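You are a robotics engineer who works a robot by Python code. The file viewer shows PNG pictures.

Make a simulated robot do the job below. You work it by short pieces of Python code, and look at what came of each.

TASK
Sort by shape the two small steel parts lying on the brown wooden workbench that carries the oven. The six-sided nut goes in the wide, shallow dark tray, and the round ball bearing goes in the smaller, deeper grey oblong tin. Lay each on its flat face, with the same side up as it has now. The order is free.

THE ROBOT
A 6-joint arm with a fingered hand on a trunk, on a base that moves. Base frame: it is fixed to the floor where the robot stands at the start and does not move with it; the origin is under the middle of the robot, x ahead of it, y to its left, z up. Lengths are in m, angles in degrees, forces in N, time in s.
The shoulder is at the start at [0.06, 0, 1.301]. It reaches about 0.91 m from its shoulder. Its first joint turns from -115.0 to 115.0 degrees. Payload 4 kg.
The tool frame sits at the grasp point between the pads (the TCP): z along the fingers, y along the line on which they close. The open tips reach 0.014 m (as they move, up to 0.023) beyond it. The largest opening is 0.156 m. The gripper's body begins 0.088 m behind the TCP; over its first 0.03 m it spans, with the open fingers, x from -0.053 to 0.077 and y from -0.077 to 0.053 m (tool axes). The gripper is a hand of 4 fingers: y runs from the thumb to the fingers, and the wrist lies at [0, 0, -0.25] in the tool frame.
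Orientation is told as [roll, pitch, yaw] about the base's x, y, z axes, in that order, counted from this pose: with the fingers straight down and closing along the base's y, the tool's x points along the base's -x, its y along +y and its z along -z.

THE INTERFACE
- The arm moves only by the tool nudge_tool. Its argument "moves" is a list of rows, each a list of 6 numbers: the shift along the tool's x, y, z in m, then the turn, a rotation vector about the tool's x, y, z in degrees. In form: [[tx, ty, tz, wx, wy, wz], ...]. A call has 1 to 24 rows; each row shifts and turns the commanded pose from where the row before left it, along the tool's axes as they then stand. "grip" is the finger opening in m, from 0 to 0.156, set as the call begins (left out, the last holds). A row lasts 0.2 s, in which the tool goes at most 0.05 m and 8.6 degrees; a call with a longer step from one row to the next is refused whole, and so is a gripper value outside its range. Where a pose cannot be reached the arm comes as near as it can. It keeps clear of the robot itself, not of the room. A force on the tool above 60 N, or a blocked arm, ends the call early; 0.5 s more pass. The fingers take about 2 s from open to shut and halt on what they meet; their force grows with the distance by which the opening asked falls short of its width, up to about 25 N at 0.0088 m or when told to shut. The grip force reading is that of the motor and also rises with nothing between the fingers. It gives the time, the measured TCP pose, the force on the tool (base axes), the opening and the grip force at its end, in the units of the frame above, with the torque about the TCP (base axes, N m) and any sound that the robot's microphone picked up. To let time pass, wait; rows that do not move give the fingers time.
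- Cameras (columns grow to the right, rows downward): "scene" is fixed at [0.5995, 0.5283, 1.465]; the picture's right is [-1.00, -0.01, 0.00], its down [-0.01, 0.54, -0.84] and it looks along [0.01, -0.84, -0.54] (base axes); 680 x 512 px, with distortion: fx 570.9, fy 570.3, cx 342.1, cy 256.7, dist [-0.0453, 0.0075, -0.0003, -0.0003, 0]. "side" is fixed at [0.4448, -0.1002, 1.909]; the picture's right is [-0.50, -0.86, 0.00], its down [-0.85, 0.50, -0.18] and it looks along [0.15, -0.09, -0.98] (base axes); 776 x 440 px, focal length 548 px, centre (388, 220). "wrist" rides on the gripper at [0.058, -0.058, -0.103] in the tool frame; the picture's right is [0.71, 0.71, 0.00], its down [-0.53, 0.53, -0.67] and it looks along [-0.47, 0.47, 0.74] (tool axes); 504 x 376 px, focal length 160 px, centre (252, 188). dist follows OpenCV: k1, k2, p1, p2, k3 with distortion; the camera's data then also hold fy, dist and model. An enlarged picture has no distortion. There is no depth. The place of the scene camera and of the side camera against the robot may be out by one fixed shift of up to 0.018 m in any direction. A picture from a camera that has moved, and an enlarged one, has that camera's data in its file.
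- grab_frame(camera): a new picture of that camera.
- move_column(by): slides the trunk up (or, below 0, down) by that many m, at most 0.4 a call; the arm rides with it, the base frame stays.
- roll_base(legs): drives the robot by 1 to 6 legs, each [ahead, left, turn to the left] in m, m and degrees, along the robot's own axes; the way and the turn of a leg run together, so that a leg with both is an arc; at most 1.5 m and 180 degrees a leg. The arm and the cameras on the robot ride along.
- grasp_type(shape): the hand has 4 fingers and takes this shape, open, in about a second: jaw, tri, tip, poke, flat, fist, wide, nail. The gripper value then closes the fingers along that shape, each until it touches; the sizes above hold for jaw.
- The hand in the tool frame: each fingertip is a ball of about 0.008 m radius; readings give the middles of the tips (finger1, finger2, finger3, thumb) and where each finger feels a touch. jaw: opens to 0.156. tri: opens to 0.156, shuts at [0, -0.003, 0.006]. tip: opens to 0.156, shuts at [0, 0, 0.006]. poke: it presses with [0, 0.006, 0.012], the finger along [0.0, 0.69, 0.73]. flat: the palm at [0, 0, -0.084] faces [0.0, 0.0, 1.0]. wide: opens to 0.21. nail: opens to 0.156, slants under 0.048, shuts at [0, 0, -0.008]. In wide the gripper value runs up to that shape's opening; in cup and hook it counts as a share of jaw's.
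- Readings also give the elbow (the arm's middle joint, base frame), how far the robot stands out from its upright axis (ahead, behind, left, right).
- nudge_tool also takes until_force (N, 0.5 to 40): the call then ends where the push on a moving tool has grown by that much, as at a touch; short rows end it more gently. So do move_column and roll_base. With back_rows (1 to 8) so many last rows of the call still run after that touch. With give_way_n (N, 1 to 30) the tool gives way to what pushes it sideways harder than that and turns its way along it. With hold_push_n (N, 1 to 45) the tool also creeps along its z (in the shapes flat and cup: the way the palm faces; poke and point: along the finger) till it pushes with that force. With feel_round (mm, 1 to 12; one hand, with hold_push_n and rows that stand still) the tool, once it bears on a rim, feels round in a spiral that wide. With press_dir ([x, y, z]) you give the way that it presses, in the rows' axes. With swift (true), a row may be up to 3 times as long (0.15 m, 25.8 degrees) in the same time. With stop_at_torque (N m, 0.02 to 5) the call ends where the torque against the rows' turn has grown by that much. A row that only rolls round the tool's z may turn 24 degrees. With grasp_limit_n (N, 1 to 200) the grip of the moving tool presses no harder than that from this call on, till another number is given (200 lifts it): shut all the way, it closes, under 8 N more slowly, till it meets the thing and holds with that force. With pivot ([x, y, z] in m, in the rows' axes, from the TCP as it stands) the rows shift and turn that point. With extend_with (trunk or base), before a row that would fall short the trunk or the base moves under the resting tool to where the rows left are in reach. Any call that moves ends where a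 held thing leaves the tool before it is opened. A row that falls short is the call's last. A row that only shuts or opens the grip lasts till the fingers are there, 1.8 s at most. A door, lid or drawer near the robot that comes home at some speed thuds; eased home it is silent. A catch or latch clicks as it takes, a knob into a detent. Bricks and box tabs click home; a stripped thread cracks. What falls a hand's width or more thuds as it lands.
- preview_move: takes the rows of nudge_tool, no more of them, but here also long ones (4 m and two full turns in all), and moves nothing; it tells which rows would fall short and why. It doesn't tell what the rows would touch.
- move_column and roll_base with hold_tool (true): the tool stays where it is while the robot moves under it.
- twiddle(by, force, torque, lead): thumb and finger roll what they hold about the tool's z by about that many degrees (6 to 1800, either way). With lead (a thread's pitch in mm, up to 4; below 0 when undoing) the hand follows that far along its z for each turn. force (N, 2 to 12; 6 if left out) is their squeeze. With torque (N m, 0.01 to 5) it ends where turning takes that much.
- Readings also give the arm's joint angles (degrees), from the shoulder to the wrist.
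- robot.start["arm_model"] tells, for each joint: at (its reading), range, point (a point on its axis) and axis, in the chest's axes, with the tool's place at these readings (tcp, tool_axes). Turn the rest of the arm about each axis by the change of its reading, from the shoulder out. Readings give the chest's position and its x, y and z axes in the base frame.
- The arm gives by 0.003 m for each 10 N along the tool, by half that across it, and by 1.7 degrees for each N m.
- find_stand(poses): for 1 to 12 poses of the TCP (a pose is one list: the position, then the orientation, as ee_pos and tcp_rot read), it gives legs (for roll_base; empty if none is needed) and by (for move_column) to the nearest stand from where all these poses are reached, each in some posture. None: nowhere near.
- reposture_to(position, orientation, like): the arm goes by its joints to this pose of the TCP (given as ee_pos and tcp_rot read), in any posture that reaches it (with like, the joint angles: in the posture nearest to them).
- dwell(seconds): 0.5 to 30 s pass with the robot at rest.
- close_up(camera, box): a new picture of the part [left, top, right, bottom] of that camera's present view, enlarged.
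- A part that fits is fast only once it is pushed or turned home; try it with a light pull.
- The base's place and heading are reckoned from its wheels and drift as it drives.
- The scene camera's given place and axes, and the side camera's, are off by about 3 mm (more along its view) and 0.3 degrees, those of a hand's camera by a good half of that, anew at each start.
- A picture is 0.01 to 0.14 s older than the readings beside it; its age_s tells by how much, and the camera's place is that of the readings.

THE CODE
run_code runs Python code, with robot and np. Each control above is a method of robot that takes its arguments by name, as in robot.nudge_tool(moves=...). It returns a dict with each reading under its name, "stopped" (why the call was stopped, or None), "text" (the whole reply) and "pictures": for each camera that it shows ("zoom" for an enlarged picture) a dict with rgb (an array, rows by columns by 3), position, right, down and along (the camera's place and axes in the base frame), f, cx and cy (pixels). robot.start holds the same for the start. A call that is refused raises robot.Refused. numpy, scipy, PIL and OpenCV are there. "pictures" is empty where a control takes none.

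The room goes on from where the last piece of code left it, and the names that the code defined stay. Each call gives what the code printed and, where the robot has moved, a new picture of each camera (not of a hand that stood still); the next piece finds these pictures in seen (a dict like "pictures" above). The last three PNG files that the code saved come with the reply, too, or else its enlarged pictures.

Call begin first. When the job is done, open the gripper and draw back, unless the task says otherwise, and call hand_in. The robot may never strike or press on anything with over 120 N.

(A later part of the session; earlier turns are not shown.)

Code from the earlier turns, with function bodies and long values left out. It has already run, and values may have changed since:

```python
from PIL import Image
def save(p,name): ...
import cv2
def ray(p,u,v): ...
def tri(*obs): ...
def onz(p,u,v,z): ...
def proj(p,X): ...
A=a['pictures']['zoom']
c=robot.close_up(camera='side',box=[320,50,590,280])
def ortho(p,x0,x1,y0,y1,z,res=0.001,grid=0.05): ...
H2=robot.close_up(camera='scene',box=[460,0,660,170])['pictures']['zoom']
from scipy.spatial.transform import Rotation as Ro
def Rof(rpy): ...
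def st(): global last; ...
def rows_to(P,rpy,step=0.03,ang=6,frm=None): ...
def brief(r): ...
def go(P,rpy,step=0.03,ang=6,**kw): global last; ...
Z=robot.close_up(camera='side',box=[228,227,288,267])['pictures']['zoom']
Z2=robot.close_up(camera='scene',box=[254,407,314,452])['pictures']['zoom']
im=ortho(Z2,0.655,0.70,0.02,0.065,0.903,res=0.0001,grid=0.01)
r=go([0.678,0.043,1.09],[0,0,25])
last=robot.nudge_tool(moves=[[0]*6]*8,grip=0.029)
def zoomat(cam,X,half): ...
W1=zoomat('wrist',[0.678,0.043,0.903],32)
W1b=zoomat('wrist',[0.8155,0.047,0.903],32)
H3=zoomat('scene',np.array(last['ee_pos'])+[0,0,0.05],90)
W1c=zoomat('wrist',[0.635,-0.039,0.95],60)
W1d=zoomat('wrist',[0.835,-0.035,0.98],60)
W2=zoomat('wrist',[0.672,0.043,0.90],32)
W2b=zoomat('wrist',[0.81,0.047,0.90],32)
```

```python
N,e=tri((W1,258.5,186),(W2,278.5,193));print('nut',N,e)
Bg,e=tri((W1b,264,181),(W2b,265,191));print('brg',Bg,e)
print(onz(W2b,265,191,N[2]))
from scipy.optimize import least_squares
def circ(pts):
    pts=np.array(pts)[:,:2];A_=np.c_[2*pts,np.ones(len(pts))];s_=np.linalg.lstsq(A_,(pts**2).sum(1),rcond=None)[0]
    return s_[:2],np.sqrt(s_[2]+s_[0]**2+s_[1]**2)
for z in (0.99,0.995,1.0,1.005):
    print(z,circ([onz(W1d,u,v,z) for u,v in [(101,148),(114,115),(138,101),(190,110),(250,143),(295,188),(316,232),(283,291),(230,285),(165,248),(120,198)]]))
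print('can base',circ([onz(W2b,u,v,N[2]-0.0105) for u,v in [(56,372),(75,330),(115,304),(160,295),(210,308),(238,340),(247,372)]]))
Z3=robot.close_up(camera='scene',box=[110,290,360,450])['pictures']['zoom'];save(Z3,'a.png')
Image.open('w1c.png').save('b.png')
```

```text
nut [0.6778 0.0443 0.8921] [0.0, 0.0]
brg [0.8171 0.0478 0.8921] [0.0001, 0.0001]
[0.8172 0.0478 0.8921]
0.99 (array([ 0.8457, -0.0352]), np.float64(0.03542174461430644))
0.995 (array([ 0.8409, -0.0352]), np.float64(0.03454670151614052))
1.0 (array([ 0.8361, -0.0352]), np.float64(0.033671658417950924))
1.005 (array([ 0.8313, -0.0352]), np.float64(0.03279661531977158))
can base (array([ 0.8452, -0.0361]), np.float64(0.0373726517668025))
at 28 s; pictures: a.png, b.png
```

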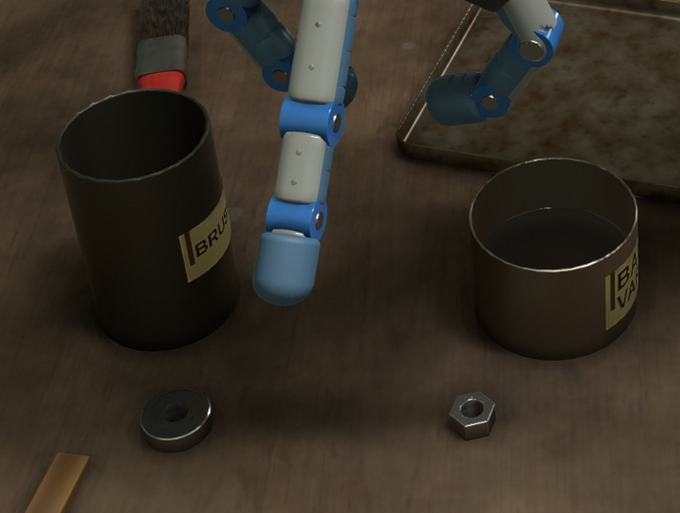

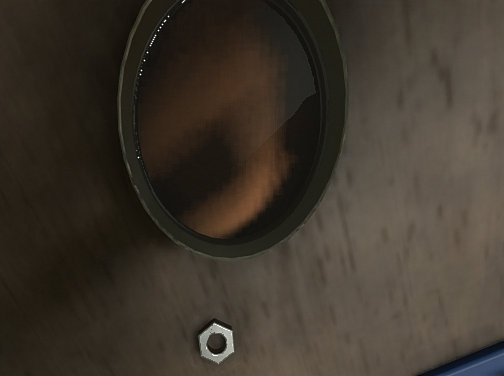

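```python
off=np.array([0.0007,0.0012,-0.011])
def sh(p):
    q=dict(p);q['position']=np.array(p['position'])+off;return q
for z in (0.935,0.94,0.945):
    print(z,circ([onz(W1c,u,v,z) for u,v in [(141,3),(123,60),(118,120),(128,185),(160,232),(225,260),(280,245),(325,195),(346,130),(346,60),(327,5)]]),
      circ([onz(sh(Z3),u,v,z) for u,v in [(470,213),(490,178),(550,157),(610,172),(638,208),(620,248),(560,271),(500,258)]]))
print('can base',circ([onz(sh(Z3),u,v,0.882) for u,v in [(477,318),(500,345),(555,360),(605,348),(632,320)]]))
print('nut bottom', tri((sh(A),532,287),(W2,307,155)))
H4=zoomat('scene',np.array(last['ee_pos'])+[0,0,0.05],75);save(H4,'a.png')
H5=zoomat('wrist',np.array(last['ee_pos'])+[0,0,0.02],75);save(H5,'b.png')
```

```text
0.935 (array([ 0.6428, -0.0371]), np.float64(0.0434317658323376)) (array([ 0.6466, -0.0442]), np.float64(0.041580908832233136))
0.94 (array([ 0.643 , -0.0371]), np.float64(0.04258810293738546)) (array([ 0.6462, -0.0387]), np.float64(0.04118032204193483))
0.945 (array([ 0.6432, -0.0371]), np.float64(0.04174444004242385)) (array([ 0.6457, -0.0332]), np.float64(0.0407797352516505))
can base (array([ 0.6463, -0.0376]), np.float64(0.04169988029393788))
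nut bottom (array([0.6816, 0.0549, 0.8839]), [0.0017, 0.0017])
at 28 s; pictures: a.png, b.png
```

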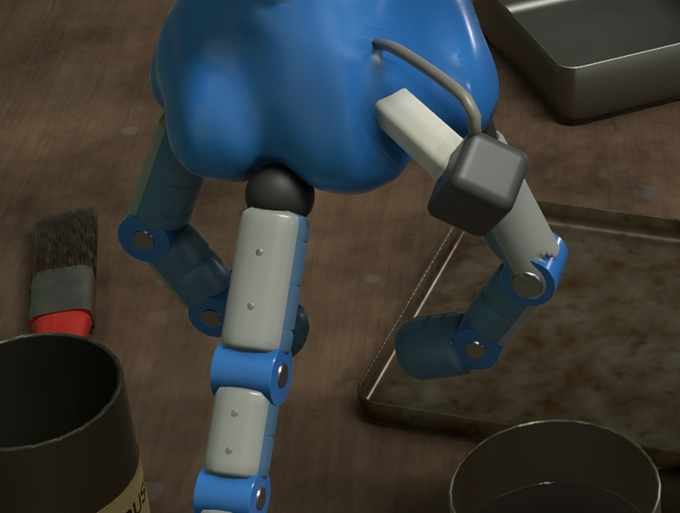

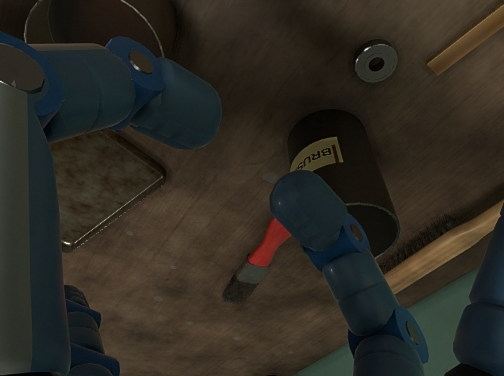

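```python
Rt=Rof(last['tcp_rot']);Pt=np.array(last['ee_pos'])
def toolplane(p,u,v,x=0.010):
    o,d=ray(p,u,v);o=Rt.T@(o-Pt);d=Rt.T@d;return o+d*(x-o[0])/d[0]
for n,uv,x in [('mid',(527,285),.01),('dist',(476,350),.01),('tip',(422,345),0),('mid2',(143,240),.01),('dist2',(210,316),.01),('outer',(566,262),-0.005)]:
    print(n,toolplane(sh(H4),*uv,x))
C=np.array([0.6445,-0.0375]);
for yaw in (17,20,23,26):
    u=np.array([np.cos(np.radians(yaw-90)),np.sin(np.radians(yaw-90))]);w=-np.array([np.cos(np.radians(yaw)),np.sin(np.radians(yaw))])
    out=[]
    for dvec,rmax in ((u,0.068),(w,0.12)):
        n_=np.array([-dvec[1],dvec[0]]);rel=C-N[:2];al=rel@dvec;la=abs(rel@n_)
        out.append(np.hypot(max(0,al-rmax),la-0.011)-0.0425)
    print(yaw,np.array(out))
```

```text
mid [ 0.01   -0.0601 -0.0429]
dist [ 0.01   -0.043  -0.0159]
tip [ 0.     -0.0222 -0.0073]
mid2 [ 0.01    0.0614 -0.0439]
dist2 [ 0.01    0.0431 -0.0172]
outer [-0.005  -0.0686 -0.0419]
17 [0.0023 0.015 ]
20 [0.0058 0.012 ]
23 [0.0091 0.0088]
26 [0.0123 0.0055]
at 28 s; pictures: none, as the robot has not moved
```

```python
go([N[0],N[1],1.06],[0,0,-158]);st()
go([N[0],N[1],0.965],[0,0,-158],step=0.015);st();st();brief(last)
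W3=zoomat('wrist',N,45);save(W3,'a.png');print(proj(W3,N))
save(zoomat('scene',N+[0,0,0.04],75),'b.png')
```

```text
{'t': 30.5, 'ee_pos': [0.6777, 0.0444, 1.0603], 'tcp_rot': [0.0, 0.0, -158.0], 'force': [-0.3, -0.9, 0.4], 'opening': 0.0297, 'finger_force': 0.2, 'stopped': None}
{'t': 32.8, 'ee_pos': [0.6766, 0.0451, 0.963], 'tcp_rot': [0.0, 0.0, -158.0], 'force': [-0.5, -0.2, -1.7], 'opening': 0.0297, 'finger_force': 0.1, 'stopped': None}
{'t': 33.8, 'ee_pos': [0.677, 0.0449, 0.963], 'tcp_rot': [0.0, 0.0, -158.0], 'force': [0.0, 0.8, 0.0], 'opening': 0.0297, 'finger_force': 0.0, 'stopped': None}
[254.5418 191.521 ]
at 34 s; pictures: scene, wrist, side, a.png, b.png
```

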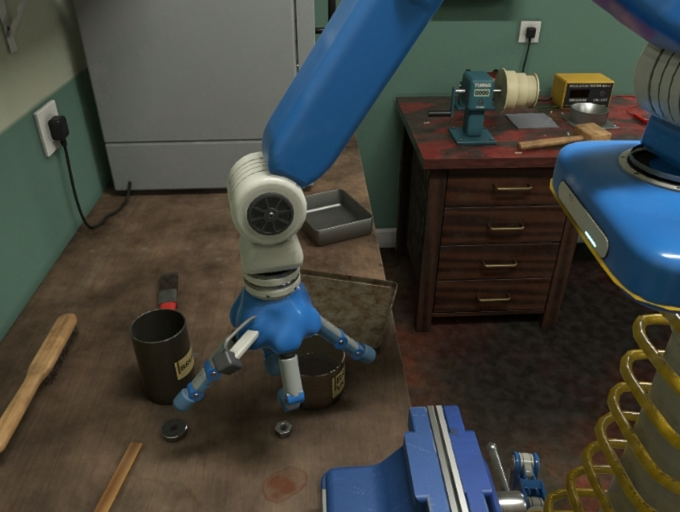

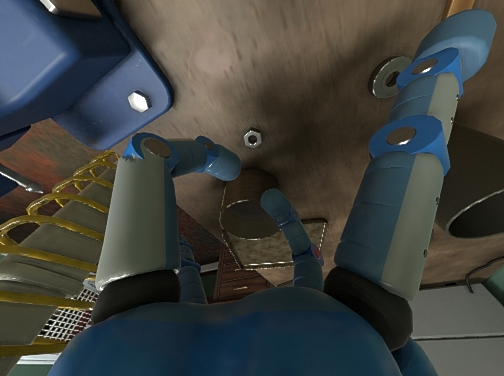

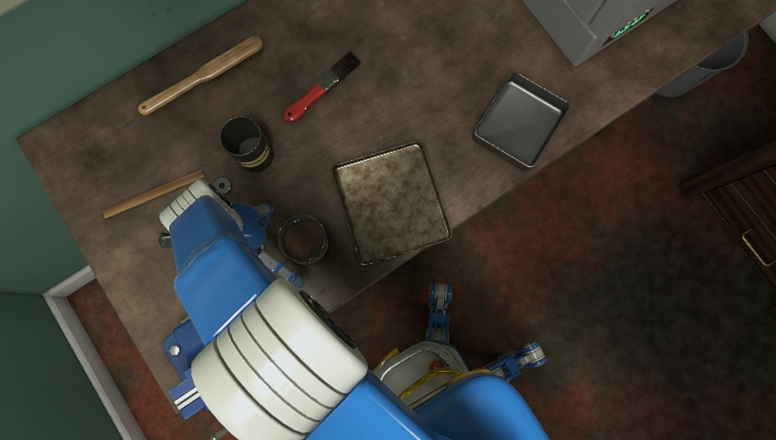

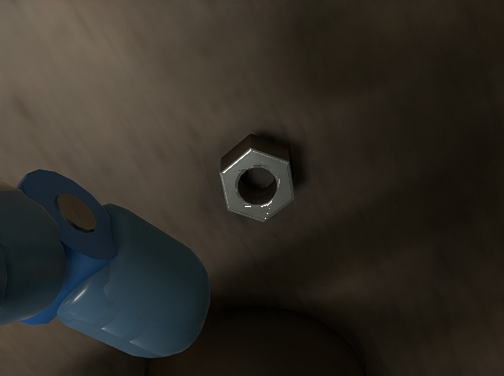

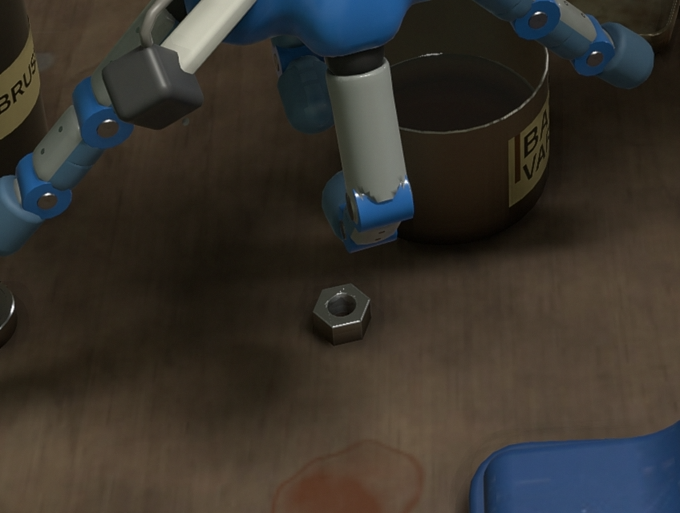

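```python
N2,e=tri((W1,258.5,186),(W2,278.5,193),(W3,257,185));print(N2,e,onz(W3,257,185,0.892))
Nn=onz(W3,257,185,0.892)
go([Nn[0],Nn[1],0.908],[0,0,-158],step=0.008,until_force=3);st();brief(last)
W4=zoomat('wrist',N+[-0.01,-0.02,0.0],70);save(W4,'a.png');print(proj(W4,Nn))
save(zoomat('scene',N+[0,0,0.04],75),'b.png')
save(zoomat('side',N+[-0.03,-0.05,0.04],45),'c.png')
```

```text
[0.6782 0.0445 0.8899] [0.0005, 0.0007, 0.0006] [0.6791 0.0458 0.892 ]
{'t': 36.5, 'ee_pos': [0.678, 0.045, 0.9087], 'tcp_rot': [0.0, 0.0, -158.0], 'force': [-0.3, 0.0, 0.2], 'opening': 0.0297, 'finger_force': 0.1, 'stopped': None}
{'t': 37.0, 'ee_pos': [0.6779, 0.0449, 0.9088], 'tcp_rot': [0.0, 0.0, -158.0], 'force': [0.1, -0.2, 0.3], 'opening': 0.0297, 'finger_force': 0.0, 'stopped': None}
[259.2347 133.9592]
at 37 s; pictures: scene, wrist, side, a.png, b.png, c.png
```

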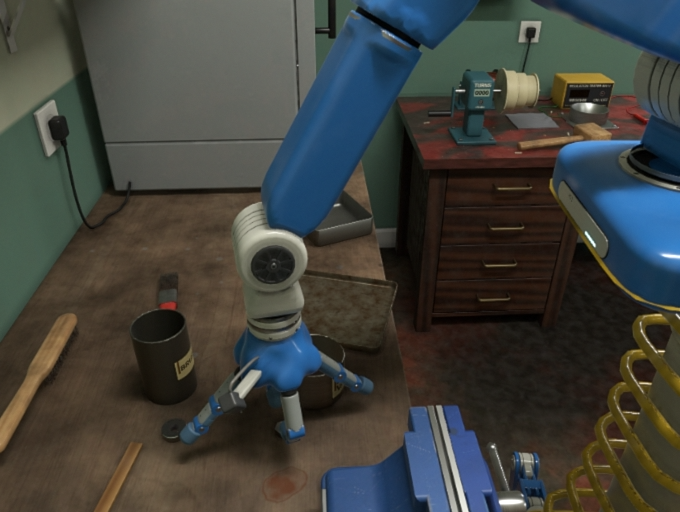

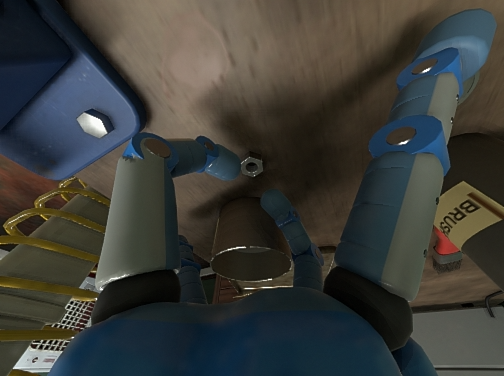

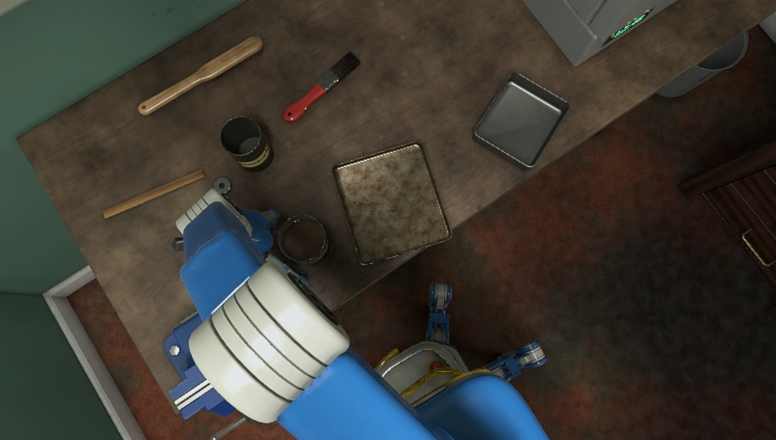

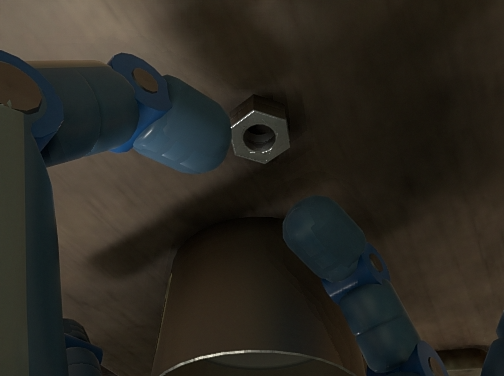

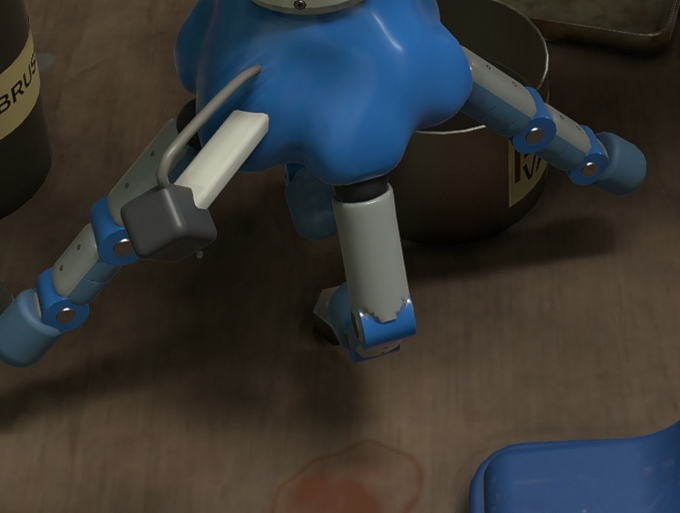

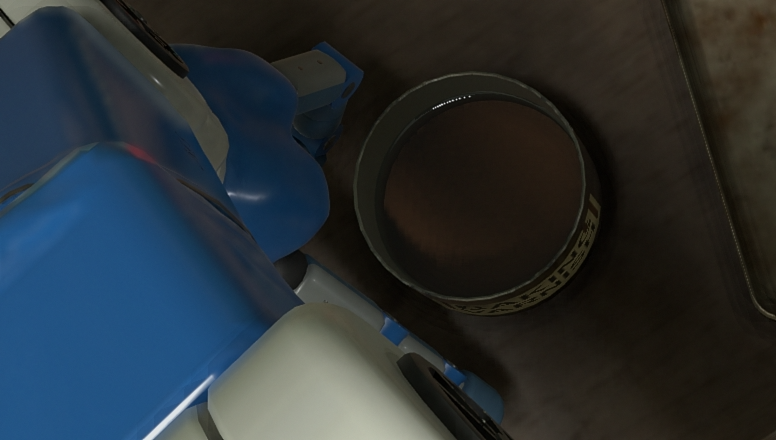

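```python
Nn=onz(W4,260,135,0.8915);print(Nn)
go([Nn[0],Nn[1],0.890],[0,0,-158],step=0.004,until_force=3)
if not last['stopped']:
    last=robot.nudge_tool(moves=[[0,0,0.0015,0,0,0]]*10,until_force=3);print(last['text'])
W5=zoomat('wrist',N,50);save(W5,'a.png')
save(zoomat('scene',N+[0,0,0.03],60),'b.png')
```

```text
[0.6791 0.045  0.8915]
{'t': 38.5, 'ee_pos': [0.6798, 0.0448, 0.8871], 'tcp_rot': [0.0, 0.0, -158.0], 'force': [0.1, 0.2, 0.4], 'opening': 0.0297, 'finger_force': 0.0, 'stopped': None}
t: 40.7
ee_pos: [0.6803, 0.0448, 0.8806]
tcp_rot: [0.0, 0.0, -158.0]
force: [0.0, 0.6, 0.1]
torque: [0.0, 0.0, 0.01]
opening: 0.0294
finger_force: 0.1
shape: nail
fingertips: [[0.1143, 0.0002, -0.0102], [0.0001, 0.0226, -0.0079], [-0.1133, -0.001, -0.0081], [0.0004, -0.0229, -0.0074]]
joint angles: [-14.5, 60.6, 0.0, 91.1, 0.0, 28.3, 82.5]
elbow: [0.4872, -0.007, 1.4238]
joints allow a turn about the tool's z of: [90.0, -250.0]
trunk travel left (down, up): [-0.856, 0.134]
robot x, y, heading: [0.153, -0.0785, 0.0]
stands out: [0.649, 0.322, 0.372, 0.372]
chest position: [0.1493, -0.0781, 1.3]
chest axes: [[1.0, 0.0011, 0.0001], [-0.0011, 1.0, 0.0], [-0.0001, 0.0, 1.0]]
stopped in row 8: the force on the tool changed by as much as was asked; the commanded pose now lies on the row's line, as far along as the tool got
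at 41 s; pictures: scene, wrist, side, a.png, b.png
```

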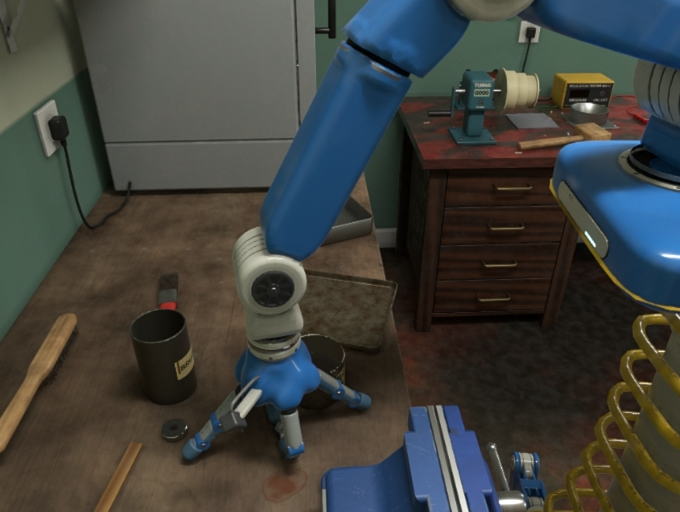

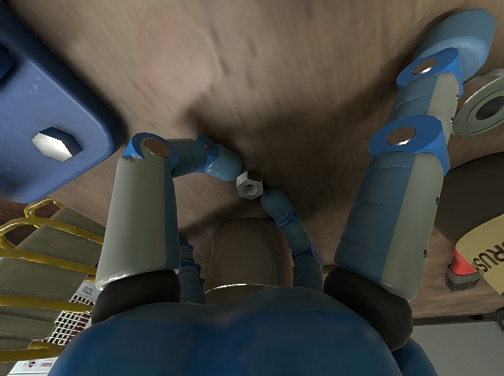

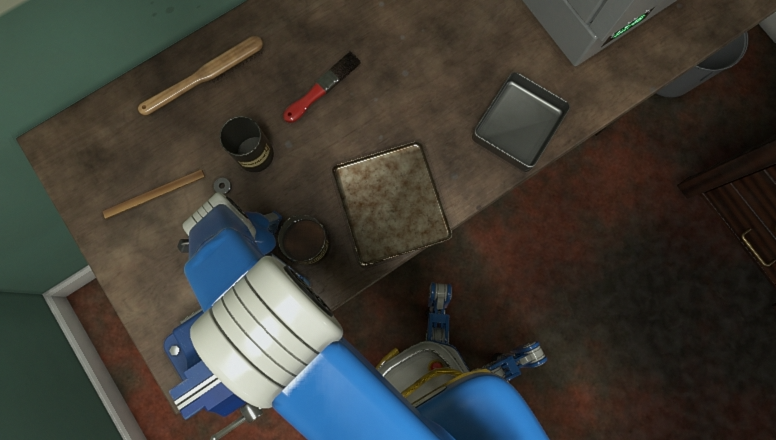

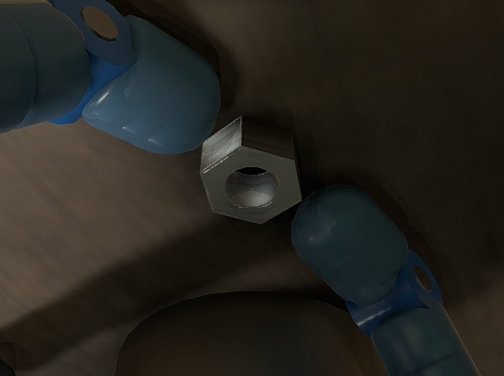

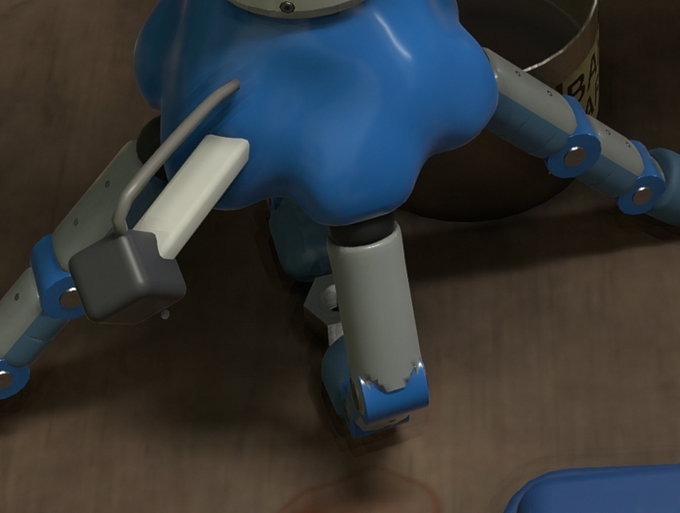

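```python
def intool(X): return Rof(last['tcp_rot']).T@(np.array(X)-np.array(last['ee_pos']))
print(intool(onz(W5,251,189,0.8905)))
last=robot.nudge_tool(moves=[[0]*6]*8,grip=0.0,grasp_limit_n=5,hold_push_n=3);print(last['text'])
W6=zoomat('wrist',N,40);save(W6,'a.png')
```

```text
[-0.0042 -0.     -0.0099]
t: 43.2
ee_pos: [0.6805, 0.0449, 0.8829]
tcp_rot: [0.0, 0.1, -158.0]
force: [-0.1, 0.3, 4.4]
mean force: [0.0, -0.05, 4.72]
torque: [0.03, -0.03, -0.01]
opening: 0.0169
finger_force: 5.0
shape: nail
fingertips: [[0.1053, -0.0006, -0.0033], [0.0004, 0.0149, -0.0085], [-0.106, 0.0006, -0.0038], [-0.0004, -0.017, -0.0078]]
touch: [[0.1052, -0.0004, 0.0031], [0.0007, 0.009, -0.0086], [-0.1061, -0.0004, 0.0027], [0.0006, -0.0106, -0.0084]]
joint angles: [-14.5, 60.2, 0.0, 91.3, 0.0, 28.4, 82.5]
elbow: [0.4872, -0.0028, 1.4235]
joints allow a turn about the tool's z of: [90.0, -250.0]
trunk travel left (down, up): [-0.856, 0.134]
robot x, y, heading: [0.153, -0.0785, 0.0]
stands out: [0.642, 0.322, 0.372, 0.372]
chest position: [0.1491, -0.0781, 1.3001]
chest axes: [[1.0, 0.0011, 0.0002], [-0.0011, 1.0, 0.0], [-0.0002, 0.0, 1.0]]
at 43 s; pictures: scene, wrist, side, a.png
```

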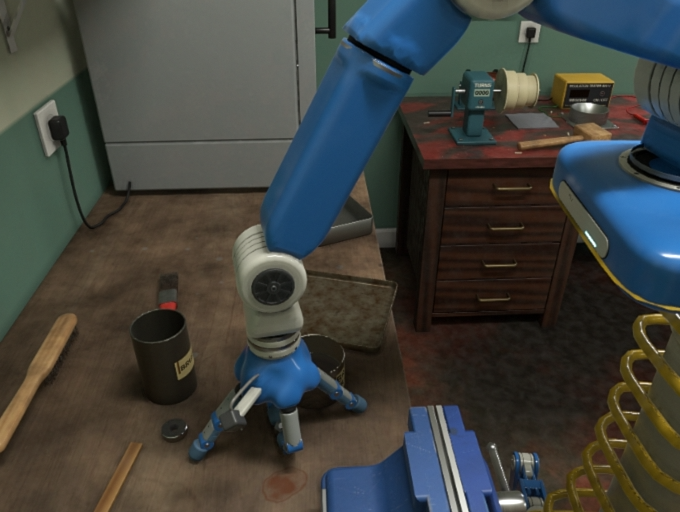

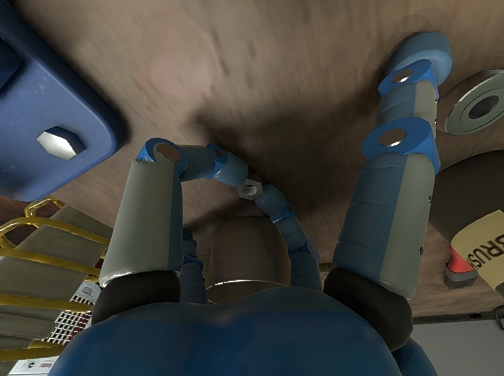

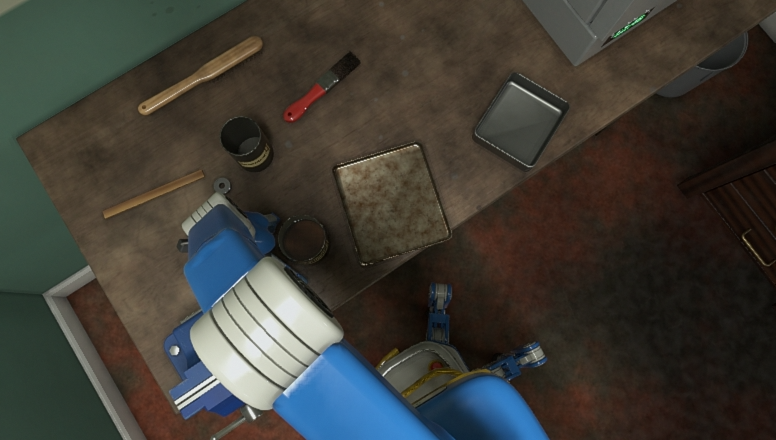

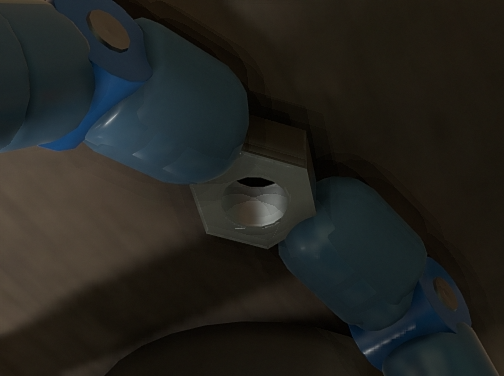

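```python
def hexfit(p,pts,idx,Rv=0.0108,tilt=False):
    def res(x):
        Rm=Ro.from_euler('zyx',[x[3],x[4] if tilt else 0,x[5] if tilt else 0]).as_matrix()
        return np.concatenate([proj(p,x[:3]+Rm@np.array([Rv*np.cos(k*np.pi/3),Rv*np.sin(k*np.pi/3),0]))-uv for k,uv in zip(idx,pts)])
    best=None
    for a0 in np.arange(0,6.28,1.0):
        s_=least_squares(res,np.r_[np.array(last['ee_pos'])+[0,0,0.009],a0,0,0])
        if best is None or s_.cost<best.cost: best=s_
    return best.x[:3],np.degrees(best.x[3:]),np.sqrt(2*best.cost/len(pts))
print(hexfit(W5,[(242,145),(294,160),(301,200),(262,224),(213,211),(201,172)],[0,-1,-2,-3,-4,-5]))
f_=hexfit(W6,[(246,151),(306,165),(315,212),(270,248),(207,233)],[0,-1,-2,-3,-4]);print(f_,intool(f_[0]))
print(hexfit(W6,[(246,151),(306,165),(315,212),(270,248),(207,233)],[0,-1,-2,-3,-4],tilt=True))
print(tri((W3,257,185),(W4,260,135),(W5,251,189),(W1,258.5,186),(W2,278.5,193)))
save(zoomat('scene',N+[0,0,0.0],43),'b.png')
```

```text
(array([0.6778, 0.0458, 0.8929]), array([76.9305,  0.    ,  0.    ]), np.float64(0.6489967975369847))
(array([0.6783, 0.0449, 0.8958]), array([438.2743,   0.    ,   0.    ]), np.float64(3.3601148824697242)) [-0.002  -0.0008 -0.0129]
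(array([0.6778, 0.0434, 0.8942]), array([76.7146,  6.2153,  0.1989]), np.float64(2.1630854886441124))
(array([0.6781, 0.0446, 0.8912]), [0.0011, 0.0009, 0.0013, 0.0003, 0.0005])
at 43 s; pictures: b.png
```

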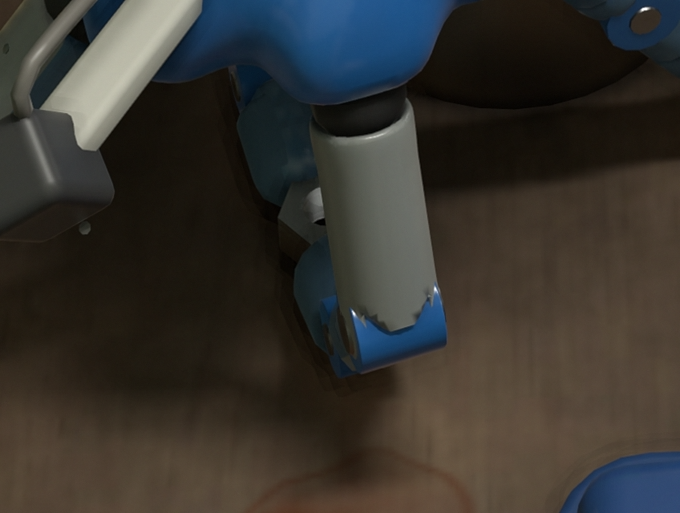

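```python
last=robot.nudge_tool(moves=[[0,0,-0.004,0,0,0]]*4+[[0]*6]*2);print(last['text'])
W7=zoomat('wrist',np.array(last['ee_pos'])+[0,0,0.009],32);save(W7,'a.png')
save(zoomat('scene',N+[0,0,0.01],43),'b.png')
```

```text
t: 44.7
ee_pos: [0.6792, 0.045, 0.8965]
tcp_rot: [0.0, 0.0, -158.0]
force: [0.9, -0.7, 0.0]
mean force: [-0.35, -0.16, -0.05]
torque: [0.0, 0.02, 0.03]
opening: 0.0169
finger_force: 5.1
shape: nail
fingertips: [[0.0949, -0.0003, 0.0018], [0.0004, 0.0149, -0.0085], [-0.1035, -0.0002, -0.0021], [-0.0004, -0.017, -0.0078]]
touch: [-, [-0.0001, 0.0097, -0.0091], -, [0.0007, -0.0092, -0.0081]]
joint angles: [-14.6, 58.0, 0.0, 92.5, 0.0, 29.5, 82.6]
elbow: [0.4821, -0.0057, 1.4347]
joints allow a turn about the tool's z of: [90.0, -250.0]
trunk travel left (down, up): [-0.856, 0.134]
robot x, y, heading: [0.153, -0.0785, 0.0]
stands out: [0.631, 0.322, 0.372, 0.372]
chest position: [0.1505, -0.0786, 1.3003]
chest axes: [[1.0, 0.0011, -0.0002], [-0.0011, 1.0, 0.0], [0.0002, 0.0, 1.0]]
at 45 s; pictures: scene, wrist, side, a.png, b.png
```

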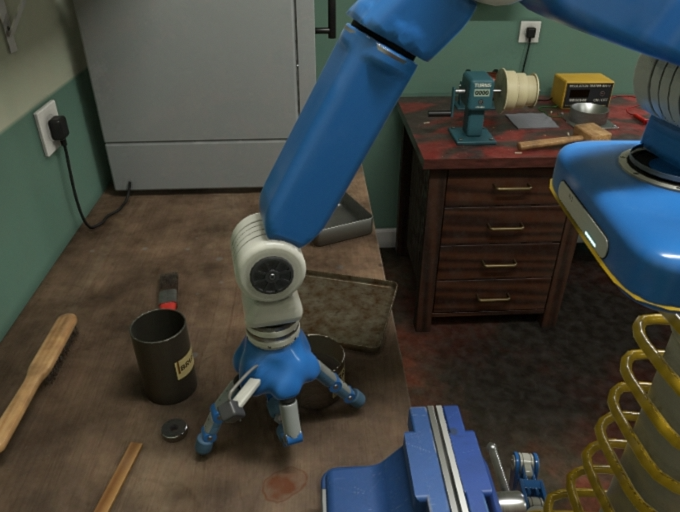

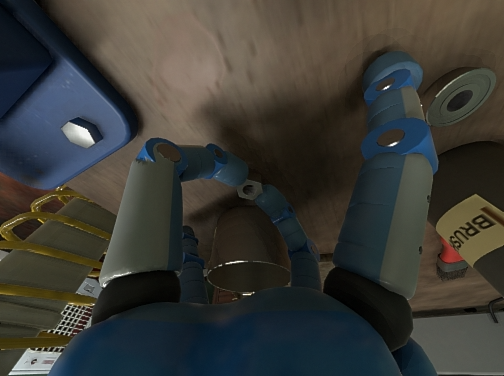

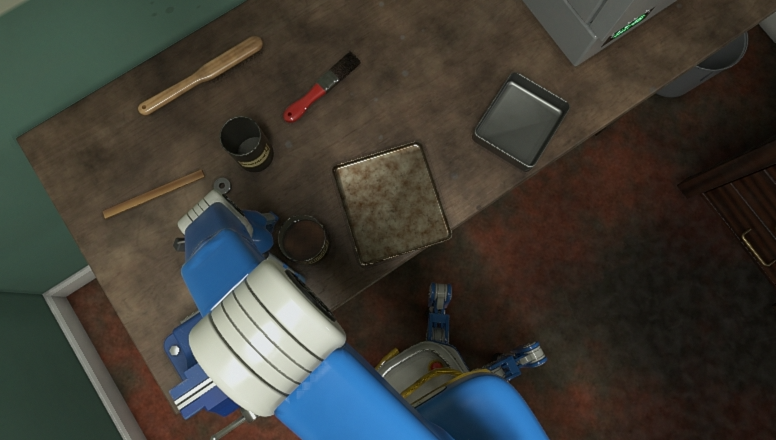

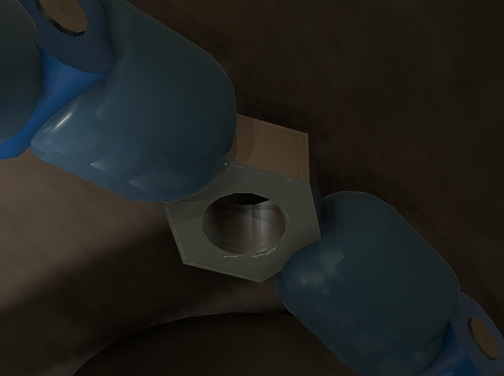

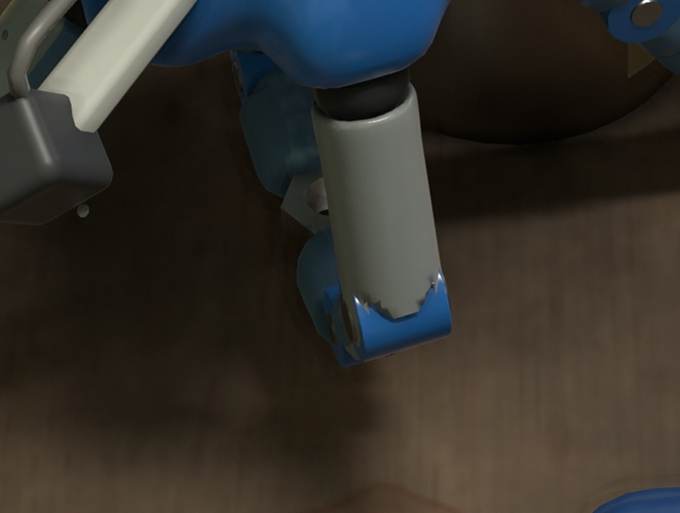

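```python
last=robot.nudge_tool(moves=[[0,0,-0.008,0,0,0]]*13+[[0]*6]*2);print(last['text'])
W7=zoomat('wrist',np.array(last['ee_pos'])+[0,0,0.009],32);save(W7,'a.png')
save(zoomat('scene',np.array(last['ee_pos'])+[0,0,0.01],85),'b.png')
```

```text
t: 48.0
ee_pos: [0.6798, 0.0448, 0.9998]
tcp_rot: [0.0, 0.0, -158.0]
force: [-0.2, -0.5, 0.4]
mean force: [0.23, -0.02, 0.1]
torque: [0.01, 0.02, 0.0]
opening: 0.0169
finger_force: 4.9
shape: nail
fingertips: [[0.0949, -0.0003, 0.0018], [0.0004, 0.0149, -0.0085], [-0.1035, -0.0002, -0.0021], [-0.0004, -0.017, -0.0078]]
touch: [-, [0.0006, 0.0087, -0.0095], -, [-0.0002, -0.0101, -0.0087]]
joint angles: [-14.5, 43.2, 0.0, 98.2, 0.0, 38.6, 82.5]
elbow: [0.4426, -0.0161, 1.5002]
joints allow a turn about the tool's z of: [90.0, -250.0]
trunk travel left (down, up): [-0.856, 0.134]
robot x, y, heading: [0.153, -0.0785, 0.0]
stands out: [0.63, 0.322, 0.372, 0.372]
chest position: [0.1505, -0.0786, 1.3003]
chest axes: [[1.0, 0.0011, -0.0002], [-0.0011, 1.0, -0.0001], [0.0002, 0.0001, 1.0]]
at 48 s; pictures: scene, wrist, side, a.png, b.png
```

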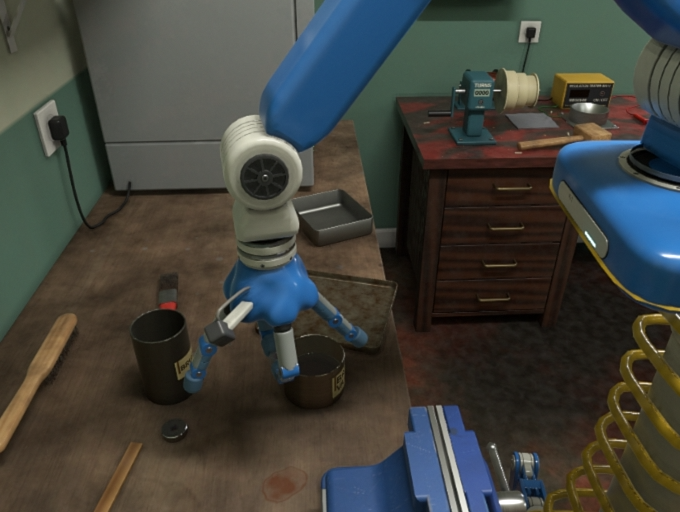

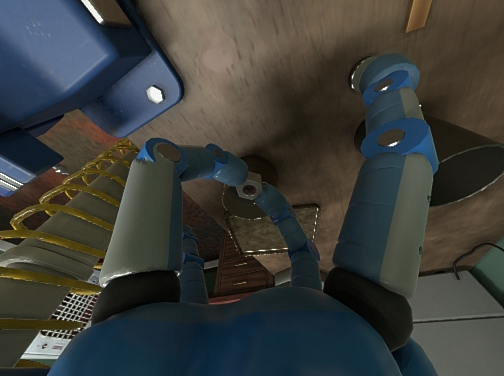

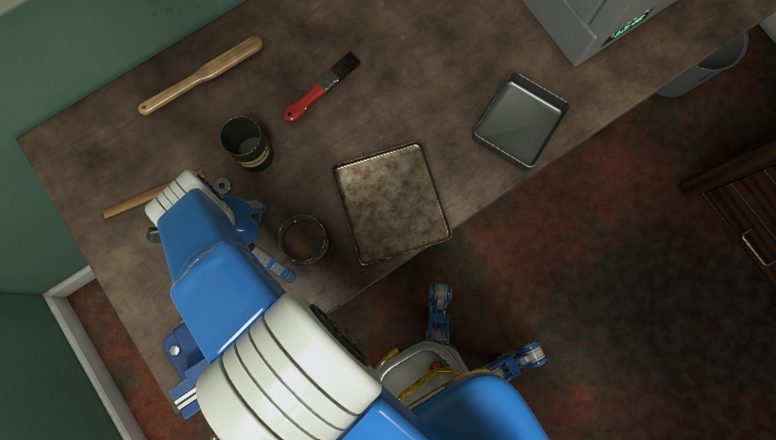

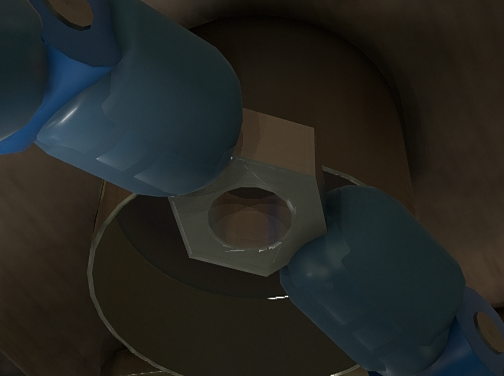

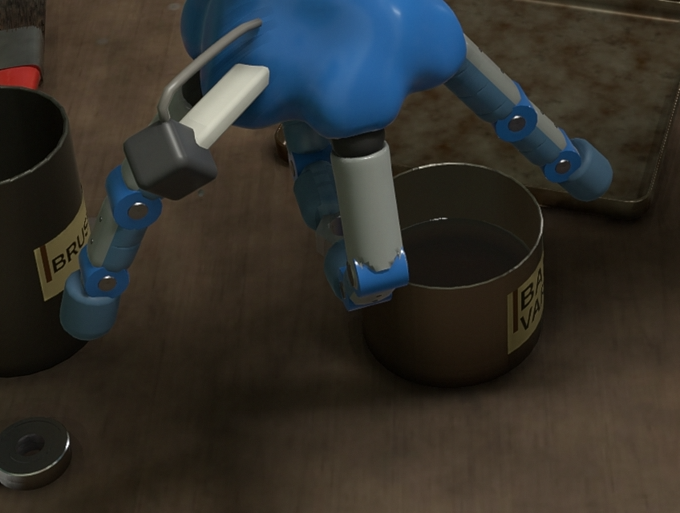

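```python
go([0.68,0.045,1.035],[0,0,-158],step=0.012)
go([0.735,-0.03,1.035],[0,0,-135],step=0.015,ang=4)
go([0.70,-0.17,1.035],[0,0,-102],step=0.015,ang=4)
go([0.655,-0.217,1.0],[0,0,-102],step=0.015,ang=4);st()
go([0.655,-0.217,0.925],[0,0,-102],step=0.008,until_force=3);st();print(last['text'])
W8=zoomat('wrist',np.array(last['ee_pos'])+[0,0,0.009],32);save(W8,'a.png')
save(zoomat('scene',np.array(last['ee_pos'])+[0,0,0.0],75),'b.png')
save(zoomat('side',np.array(last['ee_pos'])+[0,0,0.0],80),'c.png')
```

```text
{'t': 49.1, 'ee_pos': [0.6797, 0.0431, 1.0362], 'tcp_rot': [0.0, 0.0, -158.0], 'force': [0.0, 0.3, -0.1], 'opening': 0.0169, 'finger_force': 4.8, 'stopped': None}
{'t': 50.8, 'ee_pos': [0.7353, -0.0281, 1.0338], 'tcp_rot': [-0.2, 0.2, -135.0], 'force': [-0.5, -1.0, -0.9], 'opening': 0.0169, 'finger_force': 4.7, 'stopped': None}
{'t': 53.3, 'ee_pos': [0.7004, -0.1706, 1.0369], 'tcp_rot': [0.1, -0.1, -102.2], 'force': [0.8, 1.2, -0.6], 'opening': 0.0154, 'finger_force': 4.9, 'stopped': None}
{'t': 54.8, 'ee_pos': [0.6557, -0.2165, 0.9982], 'tcp_rot': [0.1, -0.1, -102.0], 'force': [0.5, -0.4, -0.8], 'opening': 0.0161, 'finger_force': 5.0, 'stopped': None}
{'t': 58.6, 'ee_pos': [0.6542, -0.2185, 0.9271], 'tcp_rot': [0.1, -0.1, -102.0], 'force': [0.5, 0.6, 0.2], 'opening': 0.016, 'finger_force': 4.9, 'stopped': None}
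t: 59.1
ee_pos: [0.6539, -0.2184, 0.9271]
tcp_rot: [0.1, -0.1, -102.0]
force: [0.8, 0.6, -0.2]
mean force: [-0.16, 0.21, -0.24]
torque: [0.02, 0.0, 0.02]
opening: 0.016
finger_force: 4.7
shape: nail
fingertips: [[0.0949, -0.0003, 0.0018], [-0.0005, 0.0147, -0.0081], [-0.1035, -0.0002, -0.0021], [0.0, -0.0152, -0.0081]]
touch: [-, [0.0013, 0.0087, -0.0084], -, [-0.0005, -0.0099, -0.0082]]
joint angles: [17.6, 51.2, 0.0, 99.9, -0.3, 28.7, -5.4]
elbow: [0.4643, -0.1578, 1.4641]
trunk travel left (down, up): [-0.856, 0.134]
robot x, y, heading: [0.153, -0.0785, 0.0]
stands out: [0.574, 0.322, 0.372, 0.372]
chest position: [0.1503, -0.0787, 1.3003]
chest axes: [[1.0, 0.0011, 0.0], [-0.0011, 1.0, 0.0], [0.0, 0.0, 1.0]]
at 59 s; pictures: scene, wrist, side, a.png, b.png, c.png
```

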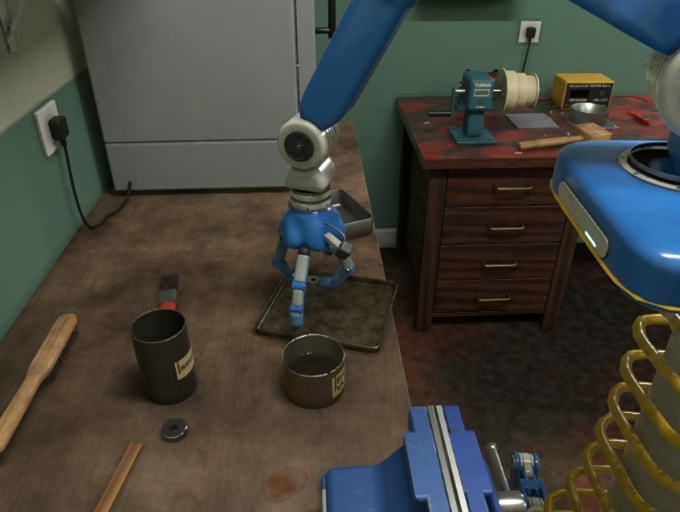

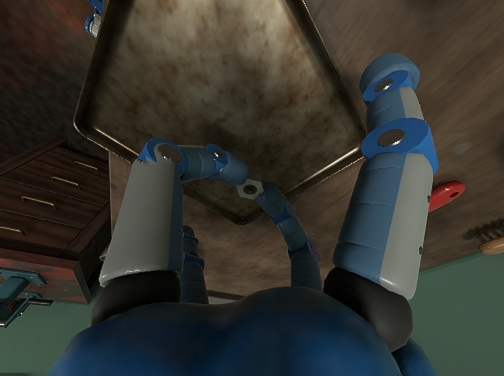

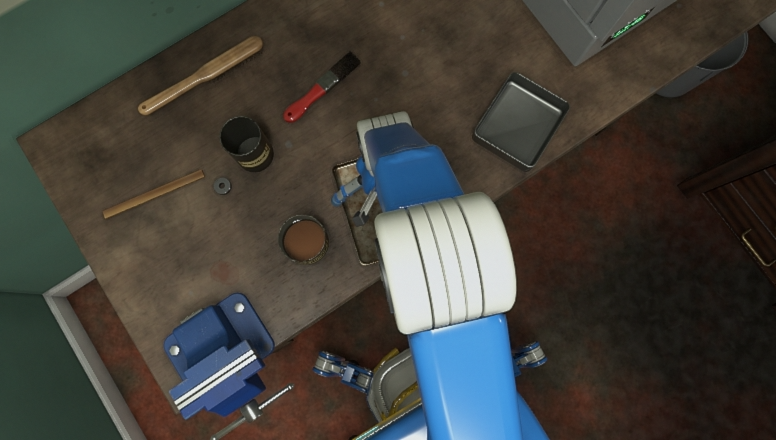

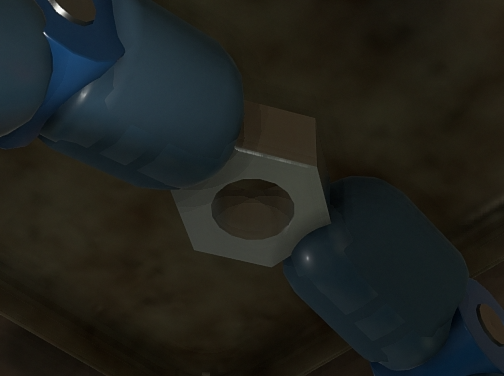

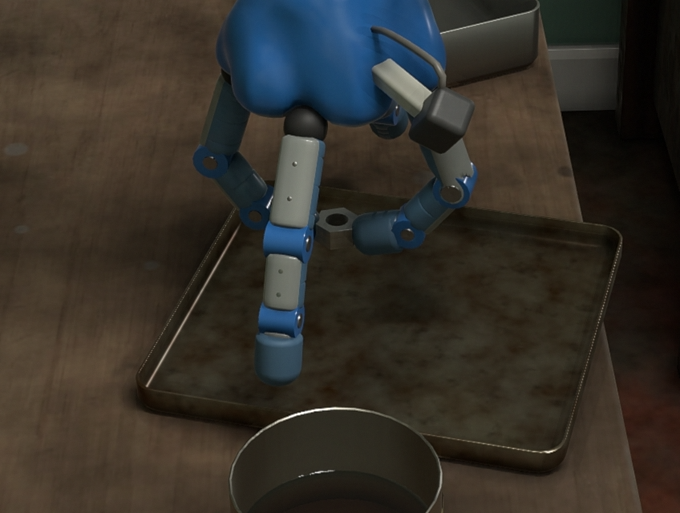

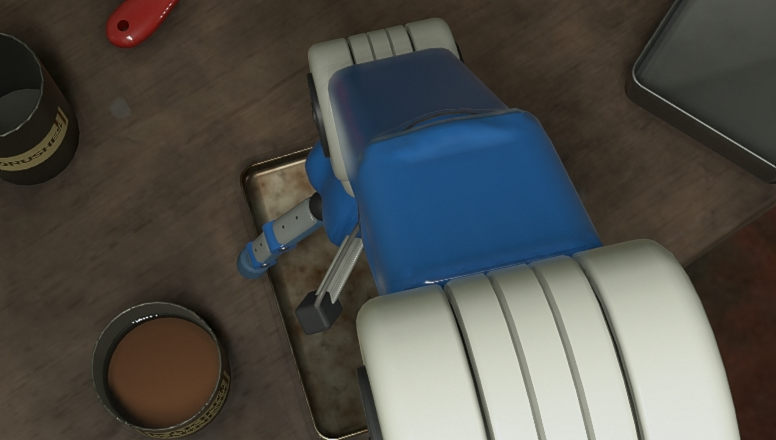

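```python
f_=hexfit(W8,[(235,148),(317,165),(330,222),(275,266),(194,249)],[0,-1,-2,-3,-4],tilt=True);print(f_,intool(f_[0]))
Rm=Ro.from_euler('zyx',np.radians(f_[1])).as_matrix();print('normal world',Rm[:,2],'tool',Rof(last['tcp_rot']).T@Rm[:,2])
im=ortho(sh(c['pictures']['zoom']),0.49,0.78,-0.36,-0.07,0.891,res=0.0005,grid=0.02)
for tip in last['fingertips']:
    X=np.array(last['ee_pos'])+Rof(last['tcp_rot'])@np.array(tip);print(X)
    cv2.circle(im,(int((-0.07-X[1])/0.0005),int((0.78-X[0])/0.0005)),16,(255,0,0),1)
Image.fromarray(im).save('a.png')
Wf=robot.grab_frame(camera='wrist')['pictures']['wrist']
im=ortho(Wf,0.49,0.78,-0.36,-0.07,0.891,res=0.0005,grid=0.02);Image.fromarray(im).save('b.png')
```

```text
(array([ 0.6537, -0.2182,  0.9401]), array([495.9396,   3.0061,  -0.9419]), np.float64(2.364748354437581)) [ 0.0001 -0.0002 -0.013 ]
normal world [0.0524 0.0164 0.9985] tool [ 0.0252  0.0496 -0.9984]
[ 0.6733 -0.1255  0.9251]
[ 0.6682 -0.2219  0.9352]
[ 0.6322 -0.3196  0.9294]
[ 0.639  -0.2152  0.9352]
at 59 s; pictures: a.png, b.png
```

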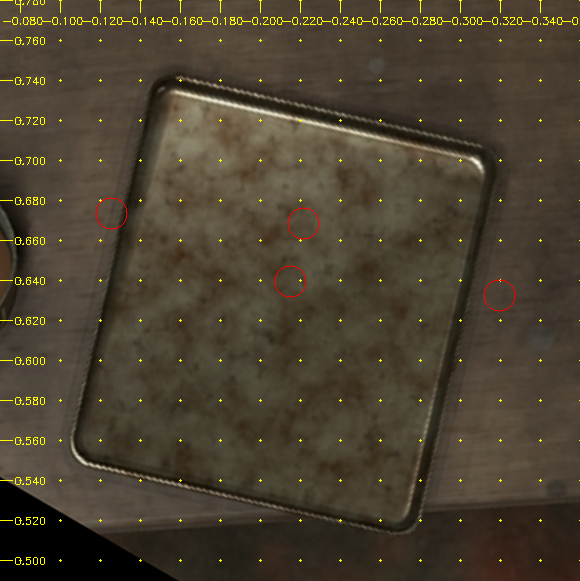

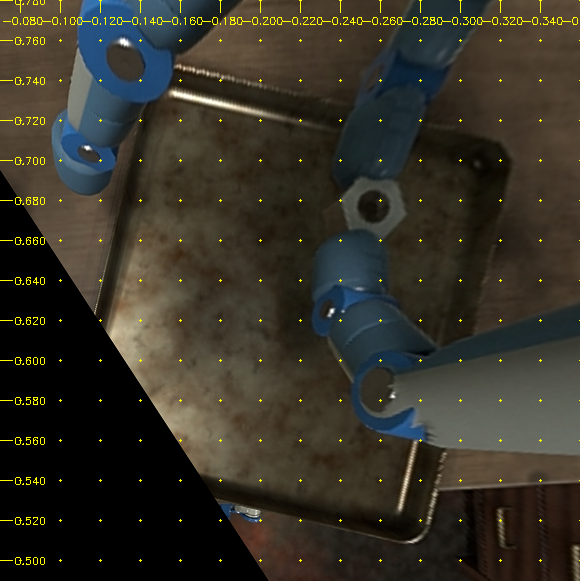

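```python
go([0.655,-0.2125,0.908],[0,0,-102],step=0.006,until_force=3)
last=robot.nudge_tool(moves=[[0]*6]*4,grip=0.007);print(last['text'])
W8=zoomat('wrist',np.array(last['ee_pos'])+[0,0,0.009],32);save(W8,'a.png')
```

```text
{'t': 60.5, 'ee_pos': [0.655, -0.2114, 0.9067], 'tcp_rot': [0.1, -0.1, -102.0], 'force': [0.7, 0.7, 0.3], 'opening': 0.016, 'finger_force': 4.8, 'stopped': None}
t: 61.4
ee_pos: [0.6551, -0.2115, 0.9067]
tcp_rot: [0.1, -0.1, -102.0]
force: [-0.2, -0.6, 0.3]
mean force: [0.24, -0.01, -0.6]
torque: [0.02, 0.0, 0.01]
opening: 0.0148
finger_force: 4.7
shape: nail
fingertips: [[0.0949, -0.0003, 0.0018], [-0.0005, 0.0147, -0.0081], [-0.1035, -0.0002, -0.0021], [0.0, -0.0152, -0.0081]]
touch: [-, [0.0, 0.0092, -0.008], -, [0.0004, -0.0102, -0.008]]
joint angles: [16.8, 54.2, 0.0, 98.7, -0.3, 27.0, -4.6]
elbow: [0.471, -0.1591, 1.4536]
joints allow a turn about the tool's z of: [170.0, -160.0]
trunk travel left (down, up): [-0.856, 0.134]
robot x, y, heading: [0.153, -0.0785, 0.0]
stands out: [0.575, 0.322, 0.372, 0.372]
chest position: [0.1503, -0.0787, 1.3003]
chest axes: [[1.0, 0.0011, 0.0], [-0.0011, 1.0, 0.0], [0.0, 0.0, 1.0]]
at 61 s; pictures: scene, wrist, side, a.png
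```

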